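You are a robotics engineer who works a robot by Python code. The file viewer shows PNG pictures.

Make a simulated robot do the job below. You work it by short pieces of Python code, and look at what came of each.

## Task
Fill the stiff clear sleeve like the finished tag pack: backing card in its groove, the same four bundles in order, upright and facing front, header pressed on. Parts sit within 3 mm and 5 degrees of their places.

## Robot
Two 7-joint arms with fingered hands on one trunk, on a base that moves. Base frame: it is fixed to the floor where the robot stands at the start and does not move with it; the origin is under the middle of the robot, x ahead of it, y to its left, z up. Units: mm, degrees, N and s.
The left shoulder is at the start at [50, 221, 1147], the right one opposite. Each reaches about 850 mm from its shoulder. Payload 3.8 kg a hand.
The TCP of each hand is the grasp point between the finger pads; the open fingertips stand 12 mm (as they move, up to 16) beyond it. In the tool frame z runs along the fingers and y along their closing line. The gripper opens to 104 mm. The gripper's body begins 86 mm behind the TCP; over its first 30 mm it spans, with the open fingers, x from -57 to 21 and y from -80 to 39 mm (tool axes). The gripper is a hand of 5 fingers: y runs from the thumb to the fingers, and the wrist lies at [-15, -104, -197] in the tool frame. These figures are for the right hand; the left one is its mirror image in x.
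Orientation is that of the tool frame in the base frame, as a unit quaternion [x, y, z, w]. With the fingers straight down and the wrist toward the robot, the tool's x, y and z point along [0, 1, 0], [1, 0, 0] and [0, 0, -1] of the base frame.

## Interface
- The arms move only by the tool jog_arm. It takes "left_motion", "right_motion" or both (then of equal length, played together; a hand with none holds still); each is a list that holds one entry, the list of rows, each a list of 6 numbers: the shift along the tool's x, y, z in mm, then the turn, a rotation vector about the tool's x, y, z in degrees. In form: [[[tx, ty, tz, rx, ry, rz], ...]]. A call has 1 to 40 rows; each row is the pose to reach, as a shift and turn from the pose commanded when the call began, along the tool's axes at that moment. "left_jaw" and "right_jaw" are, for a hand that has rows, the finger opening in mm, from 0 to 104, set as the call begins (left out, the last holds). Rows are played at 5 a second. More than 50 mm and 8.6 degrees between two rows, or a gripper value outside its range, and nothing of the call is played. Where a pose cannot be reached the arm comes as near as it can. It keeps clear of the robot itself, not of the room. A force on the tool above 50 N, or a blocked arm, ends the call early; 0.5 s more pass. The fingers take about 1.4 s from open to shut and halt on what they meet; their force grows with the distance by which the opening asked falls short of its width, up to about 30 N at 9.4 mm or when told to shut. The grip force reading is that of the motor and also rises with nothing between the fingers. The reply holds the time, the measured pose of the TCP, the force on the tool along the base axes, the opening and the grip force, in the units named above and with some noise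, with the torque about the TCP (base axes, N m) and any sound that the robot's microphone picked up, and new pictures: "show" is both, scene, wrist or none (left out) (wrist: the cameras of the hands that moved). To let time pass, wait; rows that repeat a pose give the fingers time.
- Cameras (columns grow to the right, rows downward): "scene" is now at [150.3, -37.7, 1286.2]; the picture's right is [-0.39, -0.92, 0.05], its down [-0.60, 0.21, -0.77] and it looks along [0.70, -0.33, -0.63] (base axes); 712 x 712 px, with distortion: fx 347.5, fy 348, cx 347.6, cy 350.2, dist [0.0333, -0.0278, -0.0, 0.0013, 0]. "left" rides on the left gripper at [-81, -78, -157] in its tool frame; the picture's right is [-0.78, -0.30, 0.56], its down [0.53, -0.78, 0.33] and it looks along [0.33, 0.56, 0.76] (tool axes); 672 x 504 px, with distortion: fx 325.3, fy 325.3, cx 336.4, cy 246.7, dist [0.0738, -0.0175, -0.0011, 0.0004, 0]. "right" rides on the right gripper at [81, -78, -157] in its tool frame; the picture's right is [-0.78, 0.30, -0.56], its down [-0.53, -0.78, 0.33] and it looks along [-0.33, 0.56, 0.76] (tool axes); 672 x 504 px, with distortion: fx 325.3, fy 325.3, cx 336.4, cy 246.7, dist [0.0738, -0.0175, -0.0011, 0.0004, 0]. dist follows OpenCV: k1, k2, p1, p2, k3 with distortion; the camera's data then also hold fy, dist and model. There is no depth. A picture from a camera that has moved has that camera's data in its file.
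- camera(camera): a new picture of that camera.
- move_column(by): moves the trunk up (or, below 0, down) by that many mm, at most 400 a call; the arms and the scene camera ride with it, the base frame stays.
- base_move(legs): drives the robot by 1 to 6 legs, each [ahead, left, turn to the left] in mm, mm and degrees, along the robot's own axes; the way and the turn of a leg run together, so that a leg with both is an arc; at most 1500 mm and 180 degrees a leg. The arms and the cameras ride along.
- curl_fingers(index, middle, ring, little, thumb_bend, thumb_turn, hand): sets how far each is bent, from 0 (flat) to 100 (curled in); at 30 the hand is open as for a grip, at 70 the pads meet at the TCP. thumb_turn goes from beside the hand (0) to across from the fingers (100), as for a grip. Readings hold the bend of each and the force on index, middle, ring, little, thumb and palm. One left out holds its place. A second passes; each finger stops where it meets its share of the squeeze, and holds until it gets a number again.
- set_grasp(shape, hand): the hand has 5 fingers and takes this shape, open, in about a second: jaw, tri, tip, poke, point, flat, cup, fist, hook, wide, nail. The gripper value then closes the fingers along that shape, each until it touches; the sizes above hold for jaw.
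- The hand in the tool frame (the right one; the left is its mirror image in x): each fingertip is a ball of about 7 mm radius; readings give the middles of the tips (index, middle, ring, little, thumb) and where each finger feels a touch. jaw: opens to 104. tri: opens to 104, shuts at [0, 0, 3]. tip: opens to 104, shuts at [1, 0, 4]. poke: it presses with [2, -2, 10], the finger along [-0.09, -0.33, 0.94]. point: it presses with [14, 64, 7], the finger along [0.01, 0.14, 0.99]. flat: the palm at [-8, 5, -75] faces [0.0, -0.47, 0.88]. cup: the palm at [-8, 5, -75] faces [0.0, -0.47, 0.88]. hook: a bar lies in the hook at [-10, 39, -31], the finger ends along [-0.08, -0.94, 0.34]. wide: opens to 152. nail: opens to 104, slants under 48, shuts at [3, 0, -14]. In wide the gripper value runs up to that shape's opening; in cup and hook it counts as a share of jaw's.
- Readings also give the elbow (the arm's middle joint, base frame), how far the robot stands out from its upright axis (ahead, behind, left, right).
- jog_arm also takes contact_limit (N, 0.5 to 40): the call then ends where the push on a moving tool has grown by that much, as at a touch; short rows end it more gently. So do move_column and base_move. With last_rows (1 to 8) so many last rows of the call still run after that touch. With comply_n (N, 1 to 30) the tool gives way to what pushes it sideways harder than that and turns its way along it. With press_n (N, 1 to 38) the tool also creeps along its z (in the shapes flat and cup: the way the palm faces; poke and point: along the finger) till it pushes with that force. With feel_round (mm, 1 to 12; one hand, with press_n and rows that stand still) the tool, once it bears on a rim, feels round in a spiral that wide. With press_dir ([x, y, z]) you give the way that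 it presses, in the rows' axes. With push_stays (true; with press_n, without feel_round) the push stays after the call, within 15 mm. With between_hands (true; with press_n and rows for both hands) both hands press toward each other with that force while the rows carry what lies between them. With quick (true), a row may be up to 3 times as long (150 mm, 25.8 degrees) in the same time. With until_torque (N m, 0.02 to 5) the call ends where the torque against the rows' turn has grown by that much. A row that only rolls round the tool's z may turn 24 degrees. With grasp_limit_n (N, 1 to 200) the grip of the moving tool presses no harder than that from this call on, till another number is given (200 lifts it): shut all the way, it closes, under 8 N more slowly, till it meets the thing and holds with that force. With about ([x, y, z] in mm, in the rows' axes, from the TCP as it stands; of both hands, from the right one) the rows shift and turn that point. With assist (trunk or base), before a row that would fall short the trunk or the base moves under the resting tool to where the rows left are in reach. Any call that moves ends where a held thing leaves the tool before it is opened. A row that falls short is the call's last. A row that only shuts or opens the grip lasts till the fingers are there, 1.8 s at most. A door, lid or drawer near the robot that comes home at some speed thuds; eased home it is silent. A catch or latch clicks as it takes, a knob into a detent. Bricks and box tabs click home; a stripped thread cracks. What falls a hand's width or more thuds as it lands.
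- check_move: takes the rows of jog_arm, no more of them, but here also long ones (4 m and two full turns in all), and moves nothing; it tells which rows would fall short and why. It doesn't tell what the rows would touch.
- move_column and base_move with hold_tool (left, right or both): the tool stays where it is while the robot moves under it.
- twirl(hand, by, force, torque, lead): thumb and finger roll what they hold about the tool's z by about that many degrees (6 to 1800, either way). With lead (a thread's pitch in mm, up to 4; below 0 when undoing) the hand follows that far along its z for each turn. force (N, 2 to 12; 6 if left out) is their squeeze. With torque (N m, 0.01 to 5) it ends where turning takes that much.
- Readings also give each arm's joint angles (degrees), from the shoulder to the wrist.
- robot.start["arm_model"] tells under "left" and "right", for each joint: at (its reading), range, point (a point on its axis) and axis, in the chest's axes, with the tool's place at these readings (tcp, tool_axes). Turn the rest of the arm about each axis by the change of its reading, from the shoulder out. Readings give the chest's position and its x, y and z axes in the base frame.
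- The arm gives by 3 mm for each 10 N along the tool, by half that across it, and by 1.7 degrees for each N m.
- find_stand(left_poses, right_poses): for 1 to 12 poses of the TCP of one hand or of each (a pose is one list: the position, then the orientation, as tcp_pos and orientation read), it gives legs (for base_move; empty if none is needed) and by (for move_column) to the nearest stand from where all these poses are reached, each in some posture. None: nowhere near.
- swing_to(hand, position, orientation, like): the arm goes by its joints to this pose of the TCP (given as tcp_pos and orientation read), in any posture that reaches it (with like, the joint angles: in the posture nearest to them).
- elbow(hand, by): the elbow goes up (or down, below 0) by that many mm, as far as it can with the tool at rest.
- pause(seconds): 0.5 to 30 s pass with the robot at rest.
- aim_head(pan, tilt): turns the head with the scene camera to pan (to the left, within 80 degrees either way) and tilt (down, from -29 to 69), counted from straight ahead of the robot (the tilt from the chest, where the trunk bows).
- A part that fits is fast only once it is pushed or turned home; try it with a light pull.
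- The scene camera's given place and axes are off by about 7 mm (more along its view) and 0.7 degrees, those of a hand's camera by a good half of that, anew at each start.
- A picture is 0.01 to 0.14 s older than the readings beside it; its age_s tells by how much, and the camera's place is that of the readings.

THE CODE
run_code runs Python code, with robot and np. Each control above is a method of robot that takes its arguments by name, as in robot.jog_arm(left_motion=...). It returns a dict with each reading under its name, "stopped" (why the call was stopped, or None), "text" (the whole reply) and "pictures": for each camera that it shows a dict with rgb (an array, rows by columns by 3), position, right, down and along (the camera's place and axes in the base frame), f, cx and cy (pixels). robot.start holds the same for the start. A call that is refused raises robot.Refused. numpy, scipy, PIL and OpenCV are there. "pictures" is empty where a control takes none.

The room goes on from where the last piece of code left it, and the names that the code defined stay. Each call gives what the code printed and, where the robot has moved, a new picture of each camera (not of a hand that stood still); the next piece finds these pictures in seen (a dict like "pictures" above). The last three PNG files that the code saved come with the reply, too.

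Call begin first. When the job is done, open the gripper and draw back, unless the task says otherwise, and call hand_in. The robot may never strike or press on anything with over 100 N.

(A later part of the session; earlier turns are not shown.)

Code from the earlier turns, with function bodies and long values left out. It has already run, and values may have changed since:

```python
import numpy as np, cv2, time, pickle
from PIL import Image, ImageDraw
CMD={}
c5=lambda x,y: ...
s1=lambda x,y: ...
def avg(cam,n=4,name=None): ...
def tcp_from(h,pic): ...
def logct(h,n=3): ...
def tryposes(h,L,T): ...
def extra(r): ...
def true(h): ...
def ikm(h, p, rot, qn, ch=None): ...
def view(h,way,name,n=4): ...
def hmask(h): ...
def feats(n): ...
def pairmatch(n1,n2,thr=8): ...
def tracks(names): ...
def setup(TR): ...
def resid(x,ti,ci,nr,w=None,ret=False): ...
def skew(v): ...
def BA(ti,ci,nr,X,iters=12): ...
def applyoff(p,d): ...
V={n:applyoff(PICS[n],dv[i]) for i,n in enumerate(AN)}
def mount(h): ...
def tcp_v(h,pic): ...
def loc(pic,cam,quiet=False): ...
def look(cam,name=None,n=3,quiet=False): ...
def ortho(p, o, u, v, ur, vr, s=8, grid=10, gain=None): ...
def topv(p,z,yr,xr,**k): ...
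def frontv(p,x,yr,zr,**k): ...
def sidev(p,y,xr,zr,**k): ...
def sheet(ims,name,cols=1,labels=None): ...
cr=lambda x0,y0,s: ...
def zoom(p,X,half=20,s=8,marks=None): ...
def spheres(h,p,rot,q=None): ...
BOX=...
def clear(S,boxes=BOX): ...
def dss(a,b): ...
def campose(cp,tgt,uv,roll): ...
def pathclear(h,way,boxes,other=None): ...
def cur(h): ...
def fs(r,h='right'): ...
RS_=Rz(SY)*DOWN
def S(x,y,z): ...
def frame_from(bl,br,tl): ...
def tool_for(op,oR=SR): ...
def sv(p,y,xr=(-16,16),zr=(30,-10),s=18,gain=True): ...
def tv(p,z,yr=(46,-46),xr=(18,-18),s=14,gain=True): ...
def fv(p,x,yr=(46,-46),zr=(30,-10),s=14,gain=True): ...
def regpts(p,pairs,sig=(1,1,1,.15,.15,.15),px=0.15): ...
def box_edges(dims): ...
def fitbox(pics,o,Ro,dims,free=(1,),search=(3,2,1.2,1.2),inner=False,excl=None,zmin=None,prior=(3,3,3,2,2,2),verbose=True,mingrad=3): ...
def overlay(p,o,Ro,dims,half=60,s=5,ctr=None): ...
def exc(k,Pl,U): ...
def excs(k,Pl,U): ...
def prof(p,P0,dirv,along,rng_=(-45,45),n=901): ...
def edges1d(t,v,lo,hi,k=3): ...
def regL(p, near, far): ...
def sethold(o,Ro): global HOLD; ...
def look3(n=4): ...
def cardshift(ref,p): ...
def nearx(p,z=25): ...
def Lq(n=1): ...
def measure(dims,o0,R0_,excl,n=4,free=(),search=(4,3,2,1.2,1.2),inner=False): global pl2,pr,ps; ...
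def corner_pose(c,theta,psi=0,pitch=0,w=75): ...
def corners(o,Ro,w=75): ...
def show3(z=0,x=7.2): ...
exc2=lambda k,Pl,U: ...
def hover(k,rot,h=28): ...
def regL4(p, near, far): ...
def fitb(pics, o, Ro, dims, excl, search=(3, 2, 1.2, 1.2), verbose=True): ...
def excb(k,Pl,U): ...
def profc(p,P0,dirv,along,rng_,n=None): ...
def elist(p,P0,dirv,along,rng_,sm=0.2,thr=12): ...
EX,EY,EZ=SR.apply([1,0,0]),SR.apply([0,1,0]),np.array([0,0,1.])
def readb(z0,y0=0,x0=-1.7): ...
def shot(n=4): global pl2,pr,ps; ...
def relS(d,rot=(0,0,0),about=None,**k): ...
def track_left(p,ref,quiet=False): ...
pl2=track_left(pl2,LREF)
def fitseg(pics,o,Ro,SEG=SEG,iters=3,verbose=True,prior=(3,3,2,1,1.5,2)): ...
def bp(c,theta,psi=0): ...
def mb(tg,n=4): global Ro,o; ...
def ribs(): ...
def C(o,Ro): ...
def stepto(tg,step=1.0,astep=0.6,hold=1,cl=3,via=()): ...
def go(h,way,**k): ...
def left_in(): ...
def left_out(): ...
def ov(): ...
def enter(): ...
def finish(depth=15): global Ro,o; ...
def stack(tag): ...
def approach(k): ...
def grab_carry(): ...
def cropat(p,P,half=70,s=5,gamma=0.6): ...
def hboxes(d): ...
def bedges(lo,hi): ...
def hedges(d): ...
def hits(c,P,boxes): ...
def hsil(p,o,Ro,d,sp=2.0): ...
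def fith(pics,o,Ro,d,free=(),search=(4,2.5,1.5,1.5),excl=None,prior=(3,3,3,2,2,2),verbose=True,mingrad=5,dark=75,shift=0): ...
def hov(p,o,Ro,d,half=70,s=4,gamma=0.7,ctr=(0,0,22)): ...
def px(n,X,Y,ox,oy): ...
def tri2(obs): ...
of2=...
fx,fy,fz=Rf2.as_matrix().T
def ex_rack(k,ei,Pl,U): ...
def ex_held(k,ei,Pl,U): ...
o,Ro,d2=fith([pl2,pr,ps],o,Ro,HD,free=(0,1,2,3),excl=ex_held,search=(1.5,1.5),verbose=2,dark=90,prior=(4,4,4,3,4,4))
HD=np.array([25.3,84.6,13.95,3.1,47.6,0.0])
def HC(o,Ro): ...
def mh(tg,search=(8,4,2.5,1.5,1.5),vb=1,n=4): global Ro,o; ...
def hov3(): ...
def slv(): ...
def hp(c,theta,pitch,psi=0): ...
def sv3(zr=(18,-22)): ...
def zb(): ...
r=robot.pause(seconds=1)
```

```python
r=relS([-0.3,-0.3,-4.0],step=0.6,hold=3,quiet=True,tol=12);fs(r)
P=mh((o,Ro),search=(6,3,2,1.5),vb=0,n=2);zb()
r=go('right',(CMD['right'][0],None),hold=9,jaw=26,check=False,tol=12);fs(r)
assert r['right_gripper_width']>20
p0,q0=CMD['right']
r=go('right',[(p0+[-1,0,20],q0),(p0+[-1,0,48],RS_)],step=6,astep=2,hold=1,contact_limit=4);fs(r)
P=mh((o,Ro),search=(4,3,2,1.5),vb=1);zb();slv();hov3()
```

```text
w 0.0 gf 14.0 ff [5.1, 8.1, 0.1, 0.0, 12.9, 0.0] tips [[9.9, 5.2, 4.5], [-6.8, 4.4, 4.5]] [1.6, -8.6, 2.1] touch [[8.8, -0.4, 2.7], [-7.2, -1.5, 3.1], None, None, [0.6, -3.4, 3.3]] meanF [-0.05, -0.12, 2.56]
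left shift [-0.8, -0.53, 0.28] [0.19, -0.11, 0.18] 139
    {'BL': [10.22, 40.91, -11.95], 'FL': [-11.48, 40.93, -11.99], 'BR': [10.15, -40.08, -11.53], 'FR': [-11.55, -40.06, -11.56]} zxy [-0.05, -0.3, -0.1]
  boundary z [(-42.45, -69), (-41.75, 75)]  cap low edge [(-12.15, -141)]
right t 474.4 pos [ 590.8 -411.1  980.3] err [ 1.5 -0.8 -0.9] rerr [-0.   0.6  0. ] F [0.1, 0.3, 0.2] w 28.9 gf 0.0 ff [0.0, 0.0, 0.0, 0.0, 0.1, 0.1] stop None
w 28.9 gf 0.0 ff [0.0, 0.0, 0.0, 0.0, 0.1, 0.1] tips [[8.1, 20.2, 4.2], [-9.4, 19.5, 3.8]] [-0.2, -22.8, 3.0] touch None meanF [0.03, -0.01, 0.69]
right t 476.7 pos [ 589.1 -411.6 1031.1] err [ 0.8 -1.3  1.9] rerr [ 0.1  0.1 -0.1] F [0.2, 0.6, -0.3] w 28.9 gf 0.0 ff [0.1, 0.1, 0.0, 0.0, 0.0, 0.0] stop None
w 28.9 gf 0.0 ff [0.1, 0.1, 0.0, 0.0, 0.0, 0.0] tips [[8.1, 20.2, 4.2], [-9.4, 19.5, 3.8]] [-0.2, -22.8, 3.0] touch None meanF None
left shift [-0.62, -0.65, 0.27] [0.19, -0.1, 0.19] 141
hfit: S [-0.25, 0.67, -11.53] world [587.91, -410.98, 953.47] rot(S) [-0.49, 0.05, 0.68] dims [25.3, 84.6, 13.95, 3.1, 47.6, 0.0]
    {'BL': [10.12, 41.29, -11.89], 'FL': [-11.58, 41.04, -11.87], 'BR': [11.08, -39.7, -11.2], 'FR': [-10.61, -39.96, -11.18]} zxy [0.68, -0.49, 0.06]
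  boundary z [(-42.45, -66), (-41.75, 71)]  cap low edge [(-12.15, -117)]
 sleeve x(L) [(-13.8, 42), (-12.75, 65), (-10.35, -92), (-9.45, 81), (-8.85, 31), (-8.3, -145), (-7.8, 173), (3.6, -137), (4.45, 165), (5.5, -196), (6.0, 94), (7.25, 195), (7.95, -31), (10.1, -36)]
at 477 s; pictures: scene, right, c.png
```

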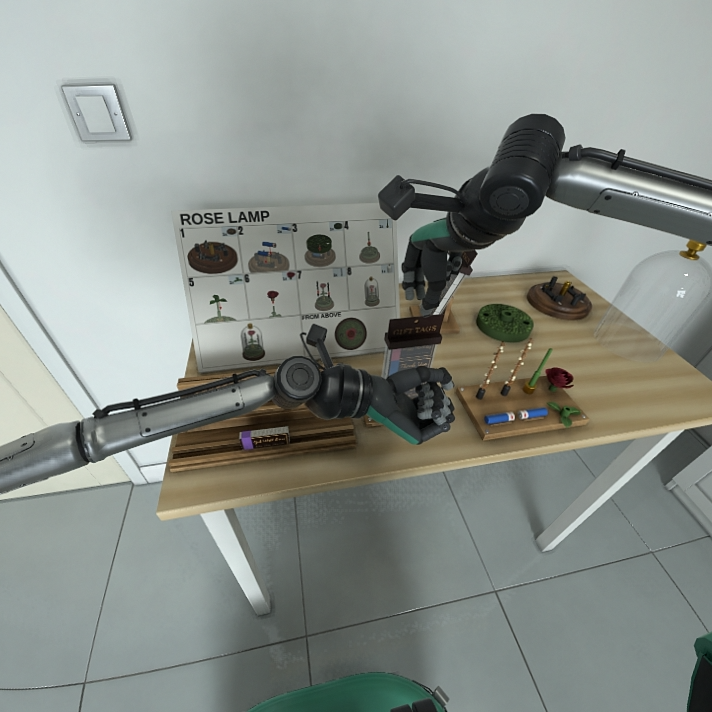

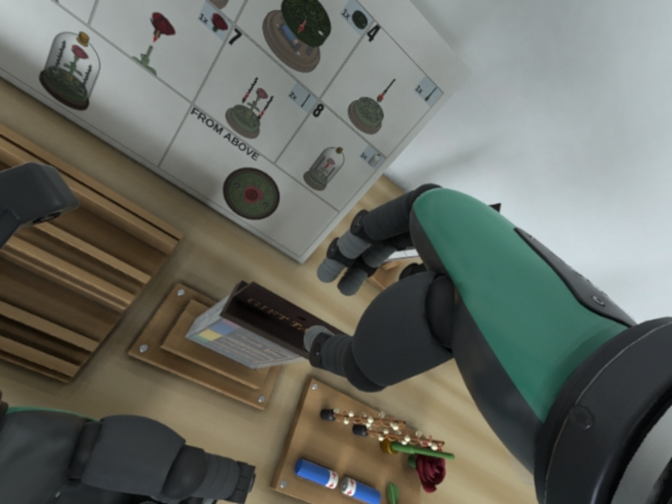

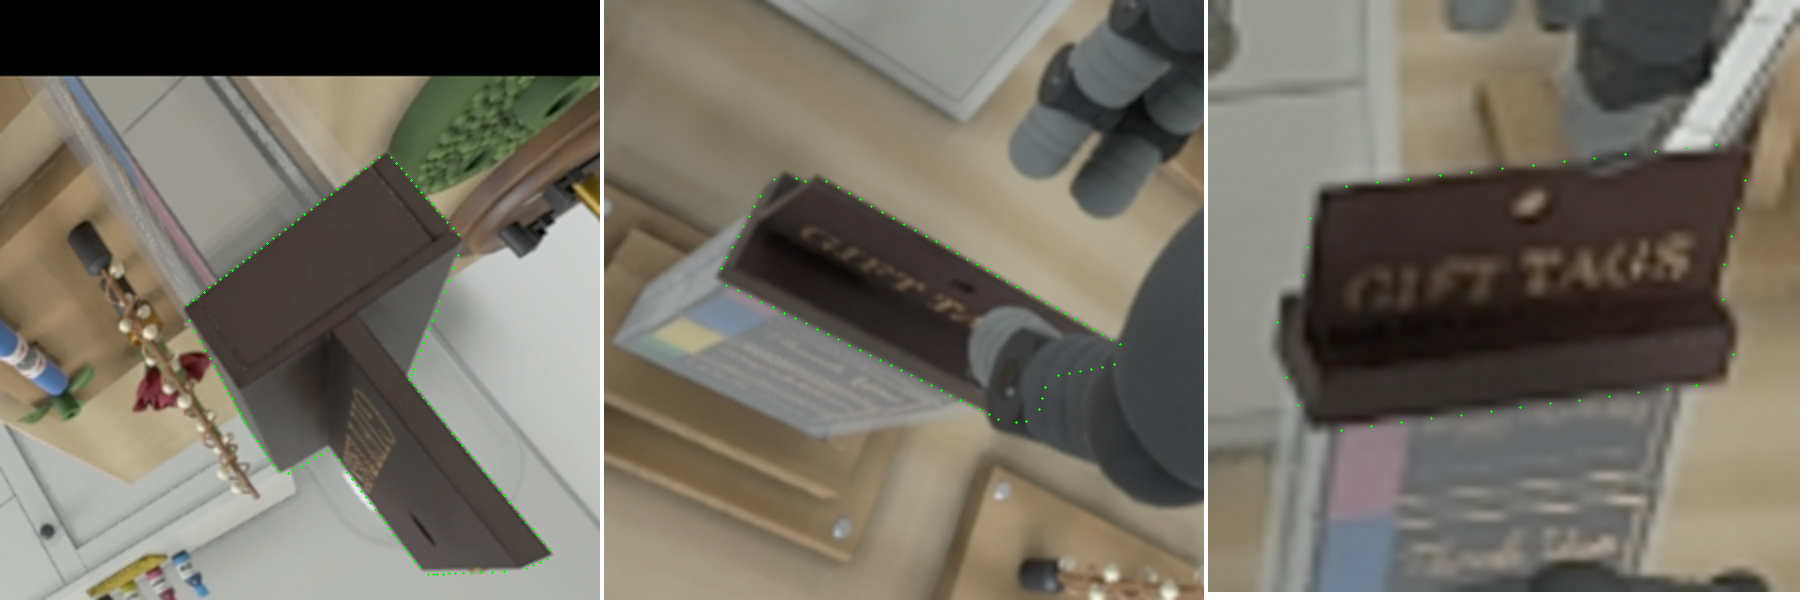

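```python
left_out()
way=[([585,-411,1065],RS_),([470,-411,1065],RS_),([420,-420,1030],RS_)]
print(pathclear('right',way,BOX,cur('left')))
try:
    r=go('right',way,step=25,hold=2,jaw=60,grasp_limit_n=200)
except RuntimeError as e: print(e)
pf=look('right','Rfinal');ps=look('scene','Sfinal')
oF,RF=o,Ro;hx,hy,hz=RF.as_matrix().T
sheet([ortho(V['R2'],of2-7.7*fx,fy,fz,(55,-55),(60,-140),s=4.5,grid=0,gain=True),ortho(pf,oF-7.7*hx,hy,hz,(55,-55),(60,-140),s=4.5,grid=0,gain=True),ortho(ps,oF-7.7*hx,hy,hz,(55,-55),(60,-140),s=4.5,grid=0,gain=True)],'a.png',3,labels=['model','ours R','ours S'])
for p in(pf,ps): print(elist(p,oF-7.7*hx+28*hy,hz,[hy*y for y in np.arange(-3,3.1,1)],(-125,5),sm=0.6,thr=4))
first=[n for n in V if n.startswith('S')][:6];print(first)
sheet([Image.fromarray(V['S_pre_pink']['rgb']).crop((150,190,712,530)).resize((1124,680),Image.BICUBIC),Image.fromarray(ps['rgb']).crop((150,190,712,530)).resize((1124,680),Image.BICUBIC)],'b.png',1)
```

```text
left t 482.0 pos [ 362.   112.3 1010.7] err [2.  2.3 0.7] rerr [ 0.   0.2 -0.2] F [0.7, 0.2, -0.1] w 0.2 gf 0.0 ff [0.0, 0.1, 0.0, 0.0, 0.0, 0.1] stop None
(90, 458, np.float64(24.9), 9)
right hand would fall short: row 9, 10, 11, 12 (row 9: joint 4 at its end (1 is at the shoulder); short by 12.0 mm and 0.0 degrees; the last pose is in reach with the trunk moved by -150.0 mm; with assist the robot looks for a place from which the rows are in reach)
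right fingertips at the last pose, as now bent (base frame): [[441.0, -412.0, 1027.0], [440.0, -429.0, 1027.0], [413.0, -444.0, 1086.0], [412.0, -456.0, 1093.0], [399.0, -419.0, 1028.0]]
loc right 207 155 0.31 [ 1.95 -0.74 -1.55  0.24  0.15  0.07]
loc scene 107 91 0.22 [ 0.23 -0.41 -1.48  0.15 -0.04  0.05]
[(-103.9, 5), (-66.35, -7), (-28.15, 5), (-17.2, -24), (-2.0, -8)]
[(-104.0, 13), (-67.25, -15), (-29.65, 15), (-4.2, -55)]
['S1', 'S2', 'S3', 'S4', 'S5', 'S6']
at 482 s; pictures: scene, left, a.png, b.png
```

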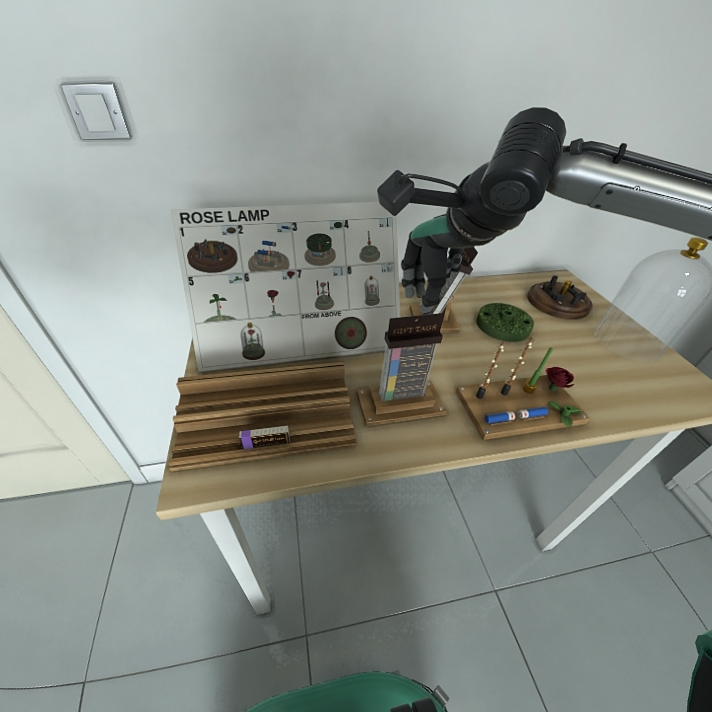

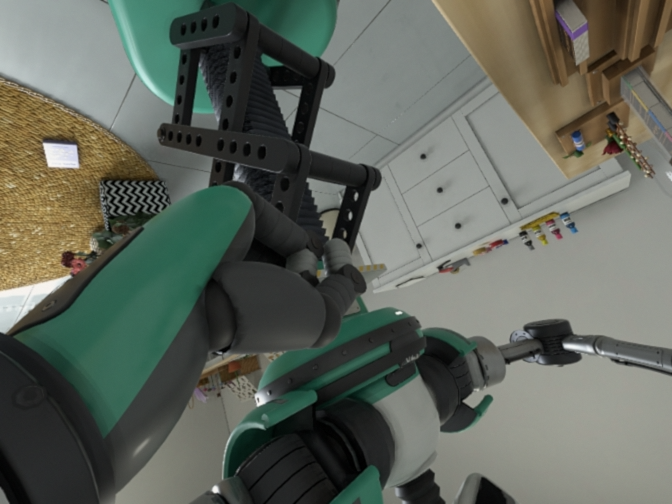

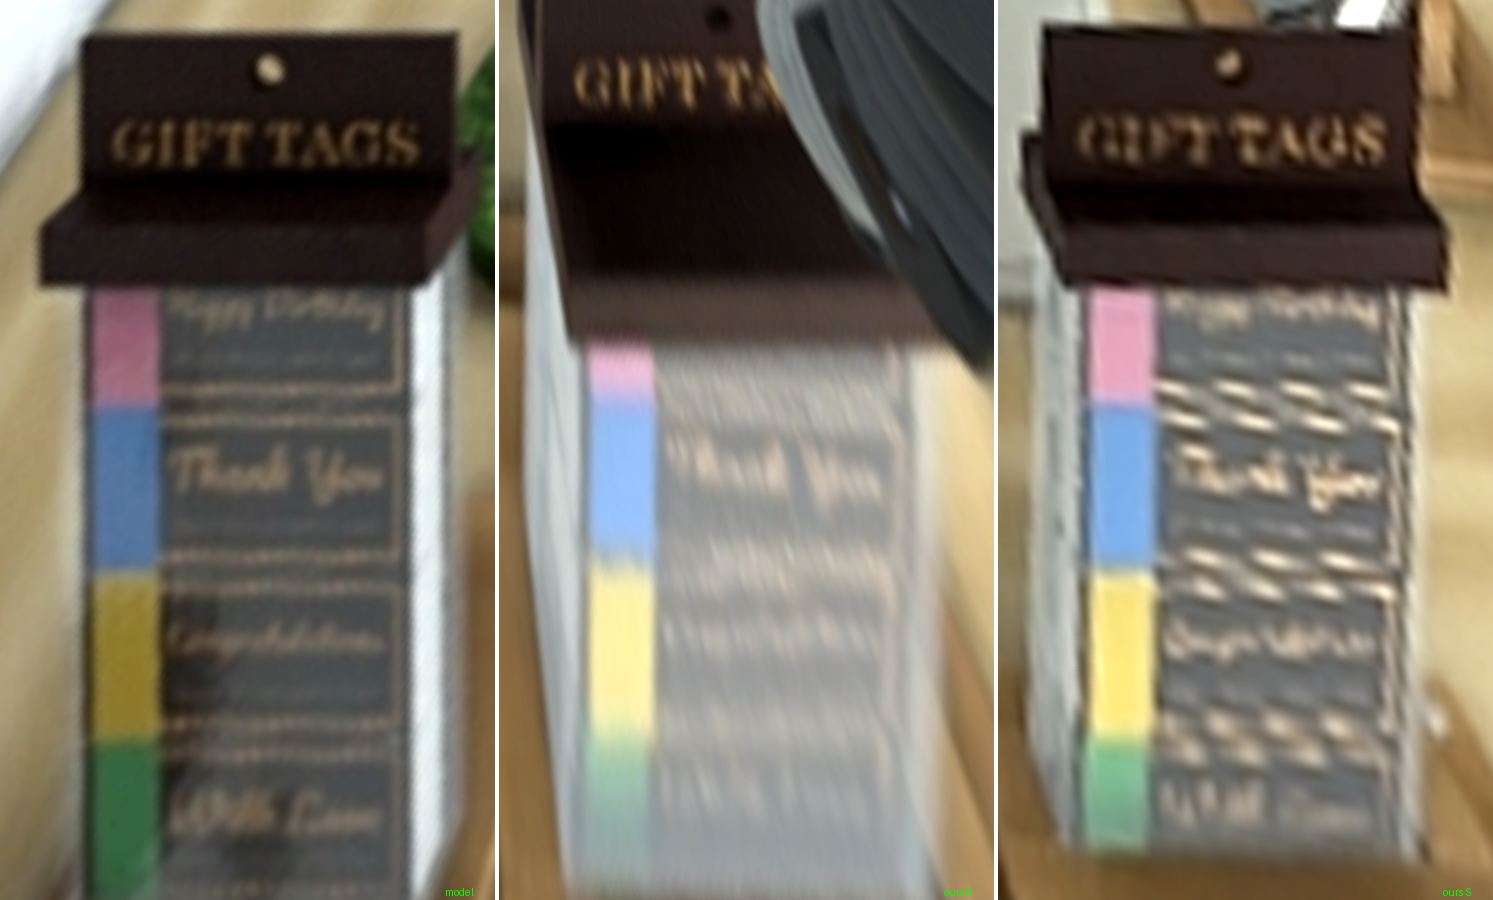

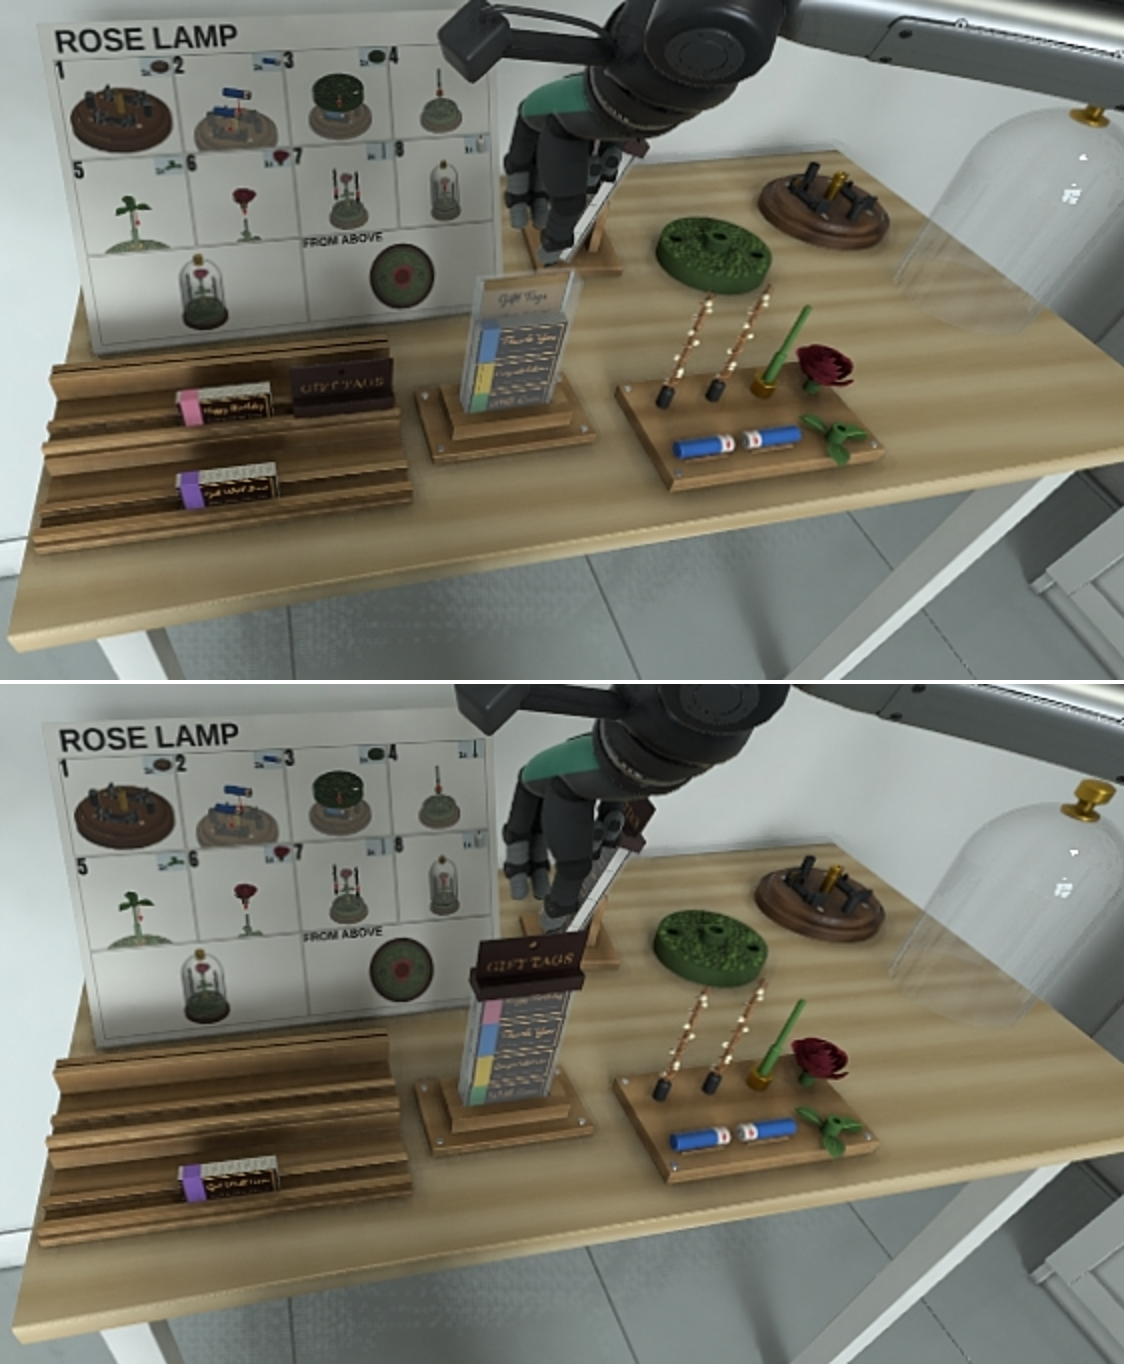

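```python
done=False
for end in ([470,-480,1100],[490,-450,1100],[510,-411,1110],[530,-411,1120]):
    way=[([585,-411,1075],RS_),(end,RS_)]
    pc=pathclear('right',way,BOX,cur('left'));print(end,pc)
    if pc[0]<40: continue
    try:
        r=go('right',way,step=20,hold=2,jaw=60,grasp_limit_n=200);done=True;break
    except RuntimeError as e: print(str(e)[:160])
r=robot.set_grasp(shape='jaw',hand='left')
r=robot.pause(seconds=3);print(done,r['right_tcp_pos'],r['right_gripper_width'],r['left_gripper_width'],r.get('heard'))
pf=look('right','Rfinal');ps=look('scene','Sfinal')
o2,R2_,_=fith([pf,ps],oF,RF,HD,search=(2.5,1.5,1.5),dark=70);HC(o2,R2_)
Image.fromarray(ps['rgb']).crop((150,190,712,530)).resize((1405,850),Image.BICUBIC).save('a.png')
```

```text
[470, -480, 1100] (95, 471, np.float64(0.0), 7)
right t 484.7 pos [ 470.6 -480.  1100.6] err [0.6 0.  0.6] rerr [ 0.   0.5 -0.1] F [0.2, -0.8, -0.9] w 57.5 gf 0.0 ff [0.0, 0.1, 0.0, 0.1, 0.1, 0.1] stop None
True [470.5, -480.0, 1100.6] 57.5 97.5 None
loc right 117 90 0.25 [ 0.15  0.25  0.35 -0.04 -0.07  0.01]
loc scene 118 102 0.25 [ 0.09 -0.09  0.01 -0.   -0.04 -0.01]
hfit: S [0.42, 0.6, -11.84] world [588.58, -411.06, 953.16] rot(S) [0.13, -0.44, 0.72] dims [25.3, 84.6, 13.95, 3.1, 47.6, 0.0]
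    {'BL': [10.76, 41.23, -11.67], 'FL': [-10.94, 40.96, -11.83], 'BR': [11.78, -39.76, -11.84], 'FR': [-9.91, -40.04, -12.01]} zxy [0.73, 0.12, -0.44]
at 492 s; pictures: scene, right, left, a.png
```

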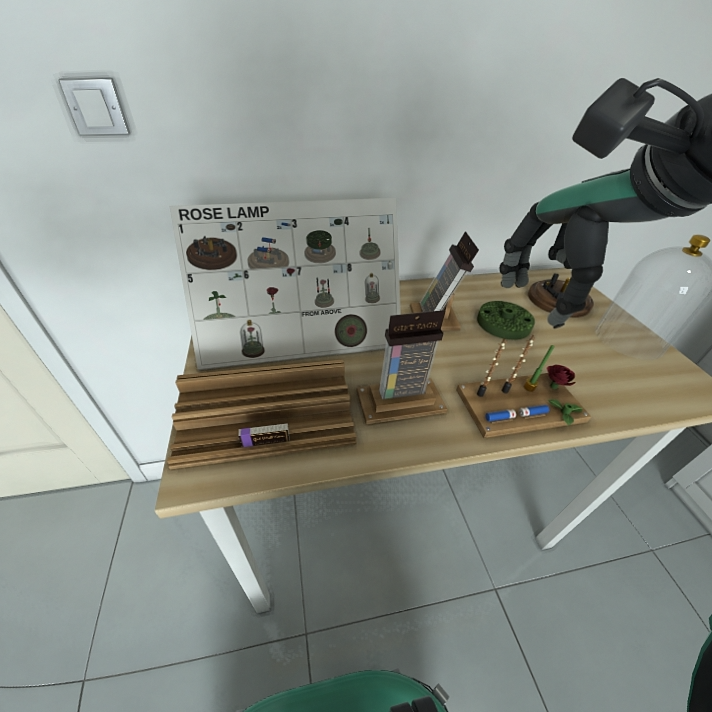

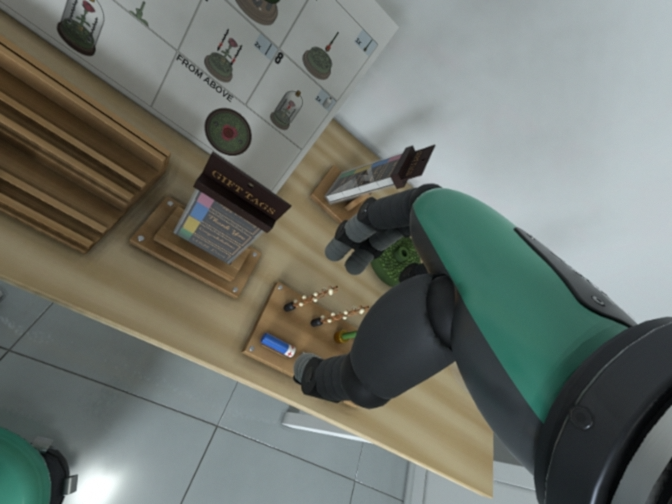

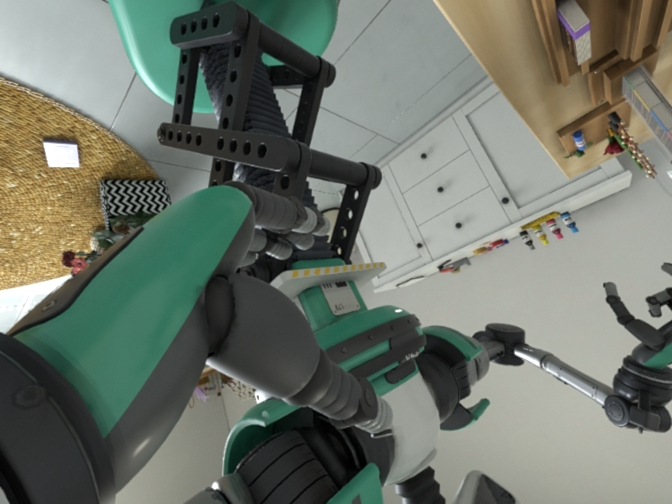

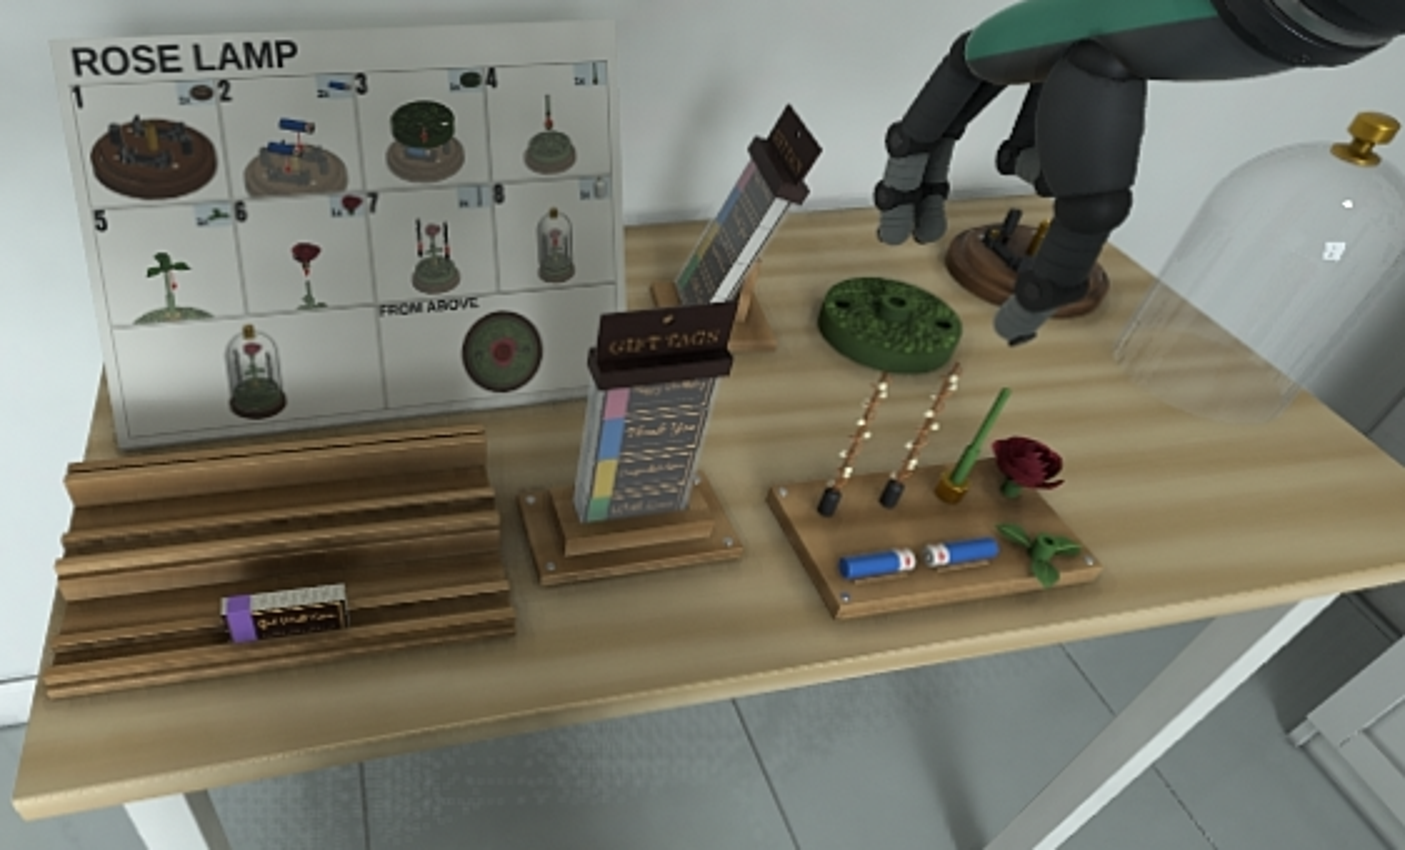

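Request:
hand_in()

```text
Handed in.
```

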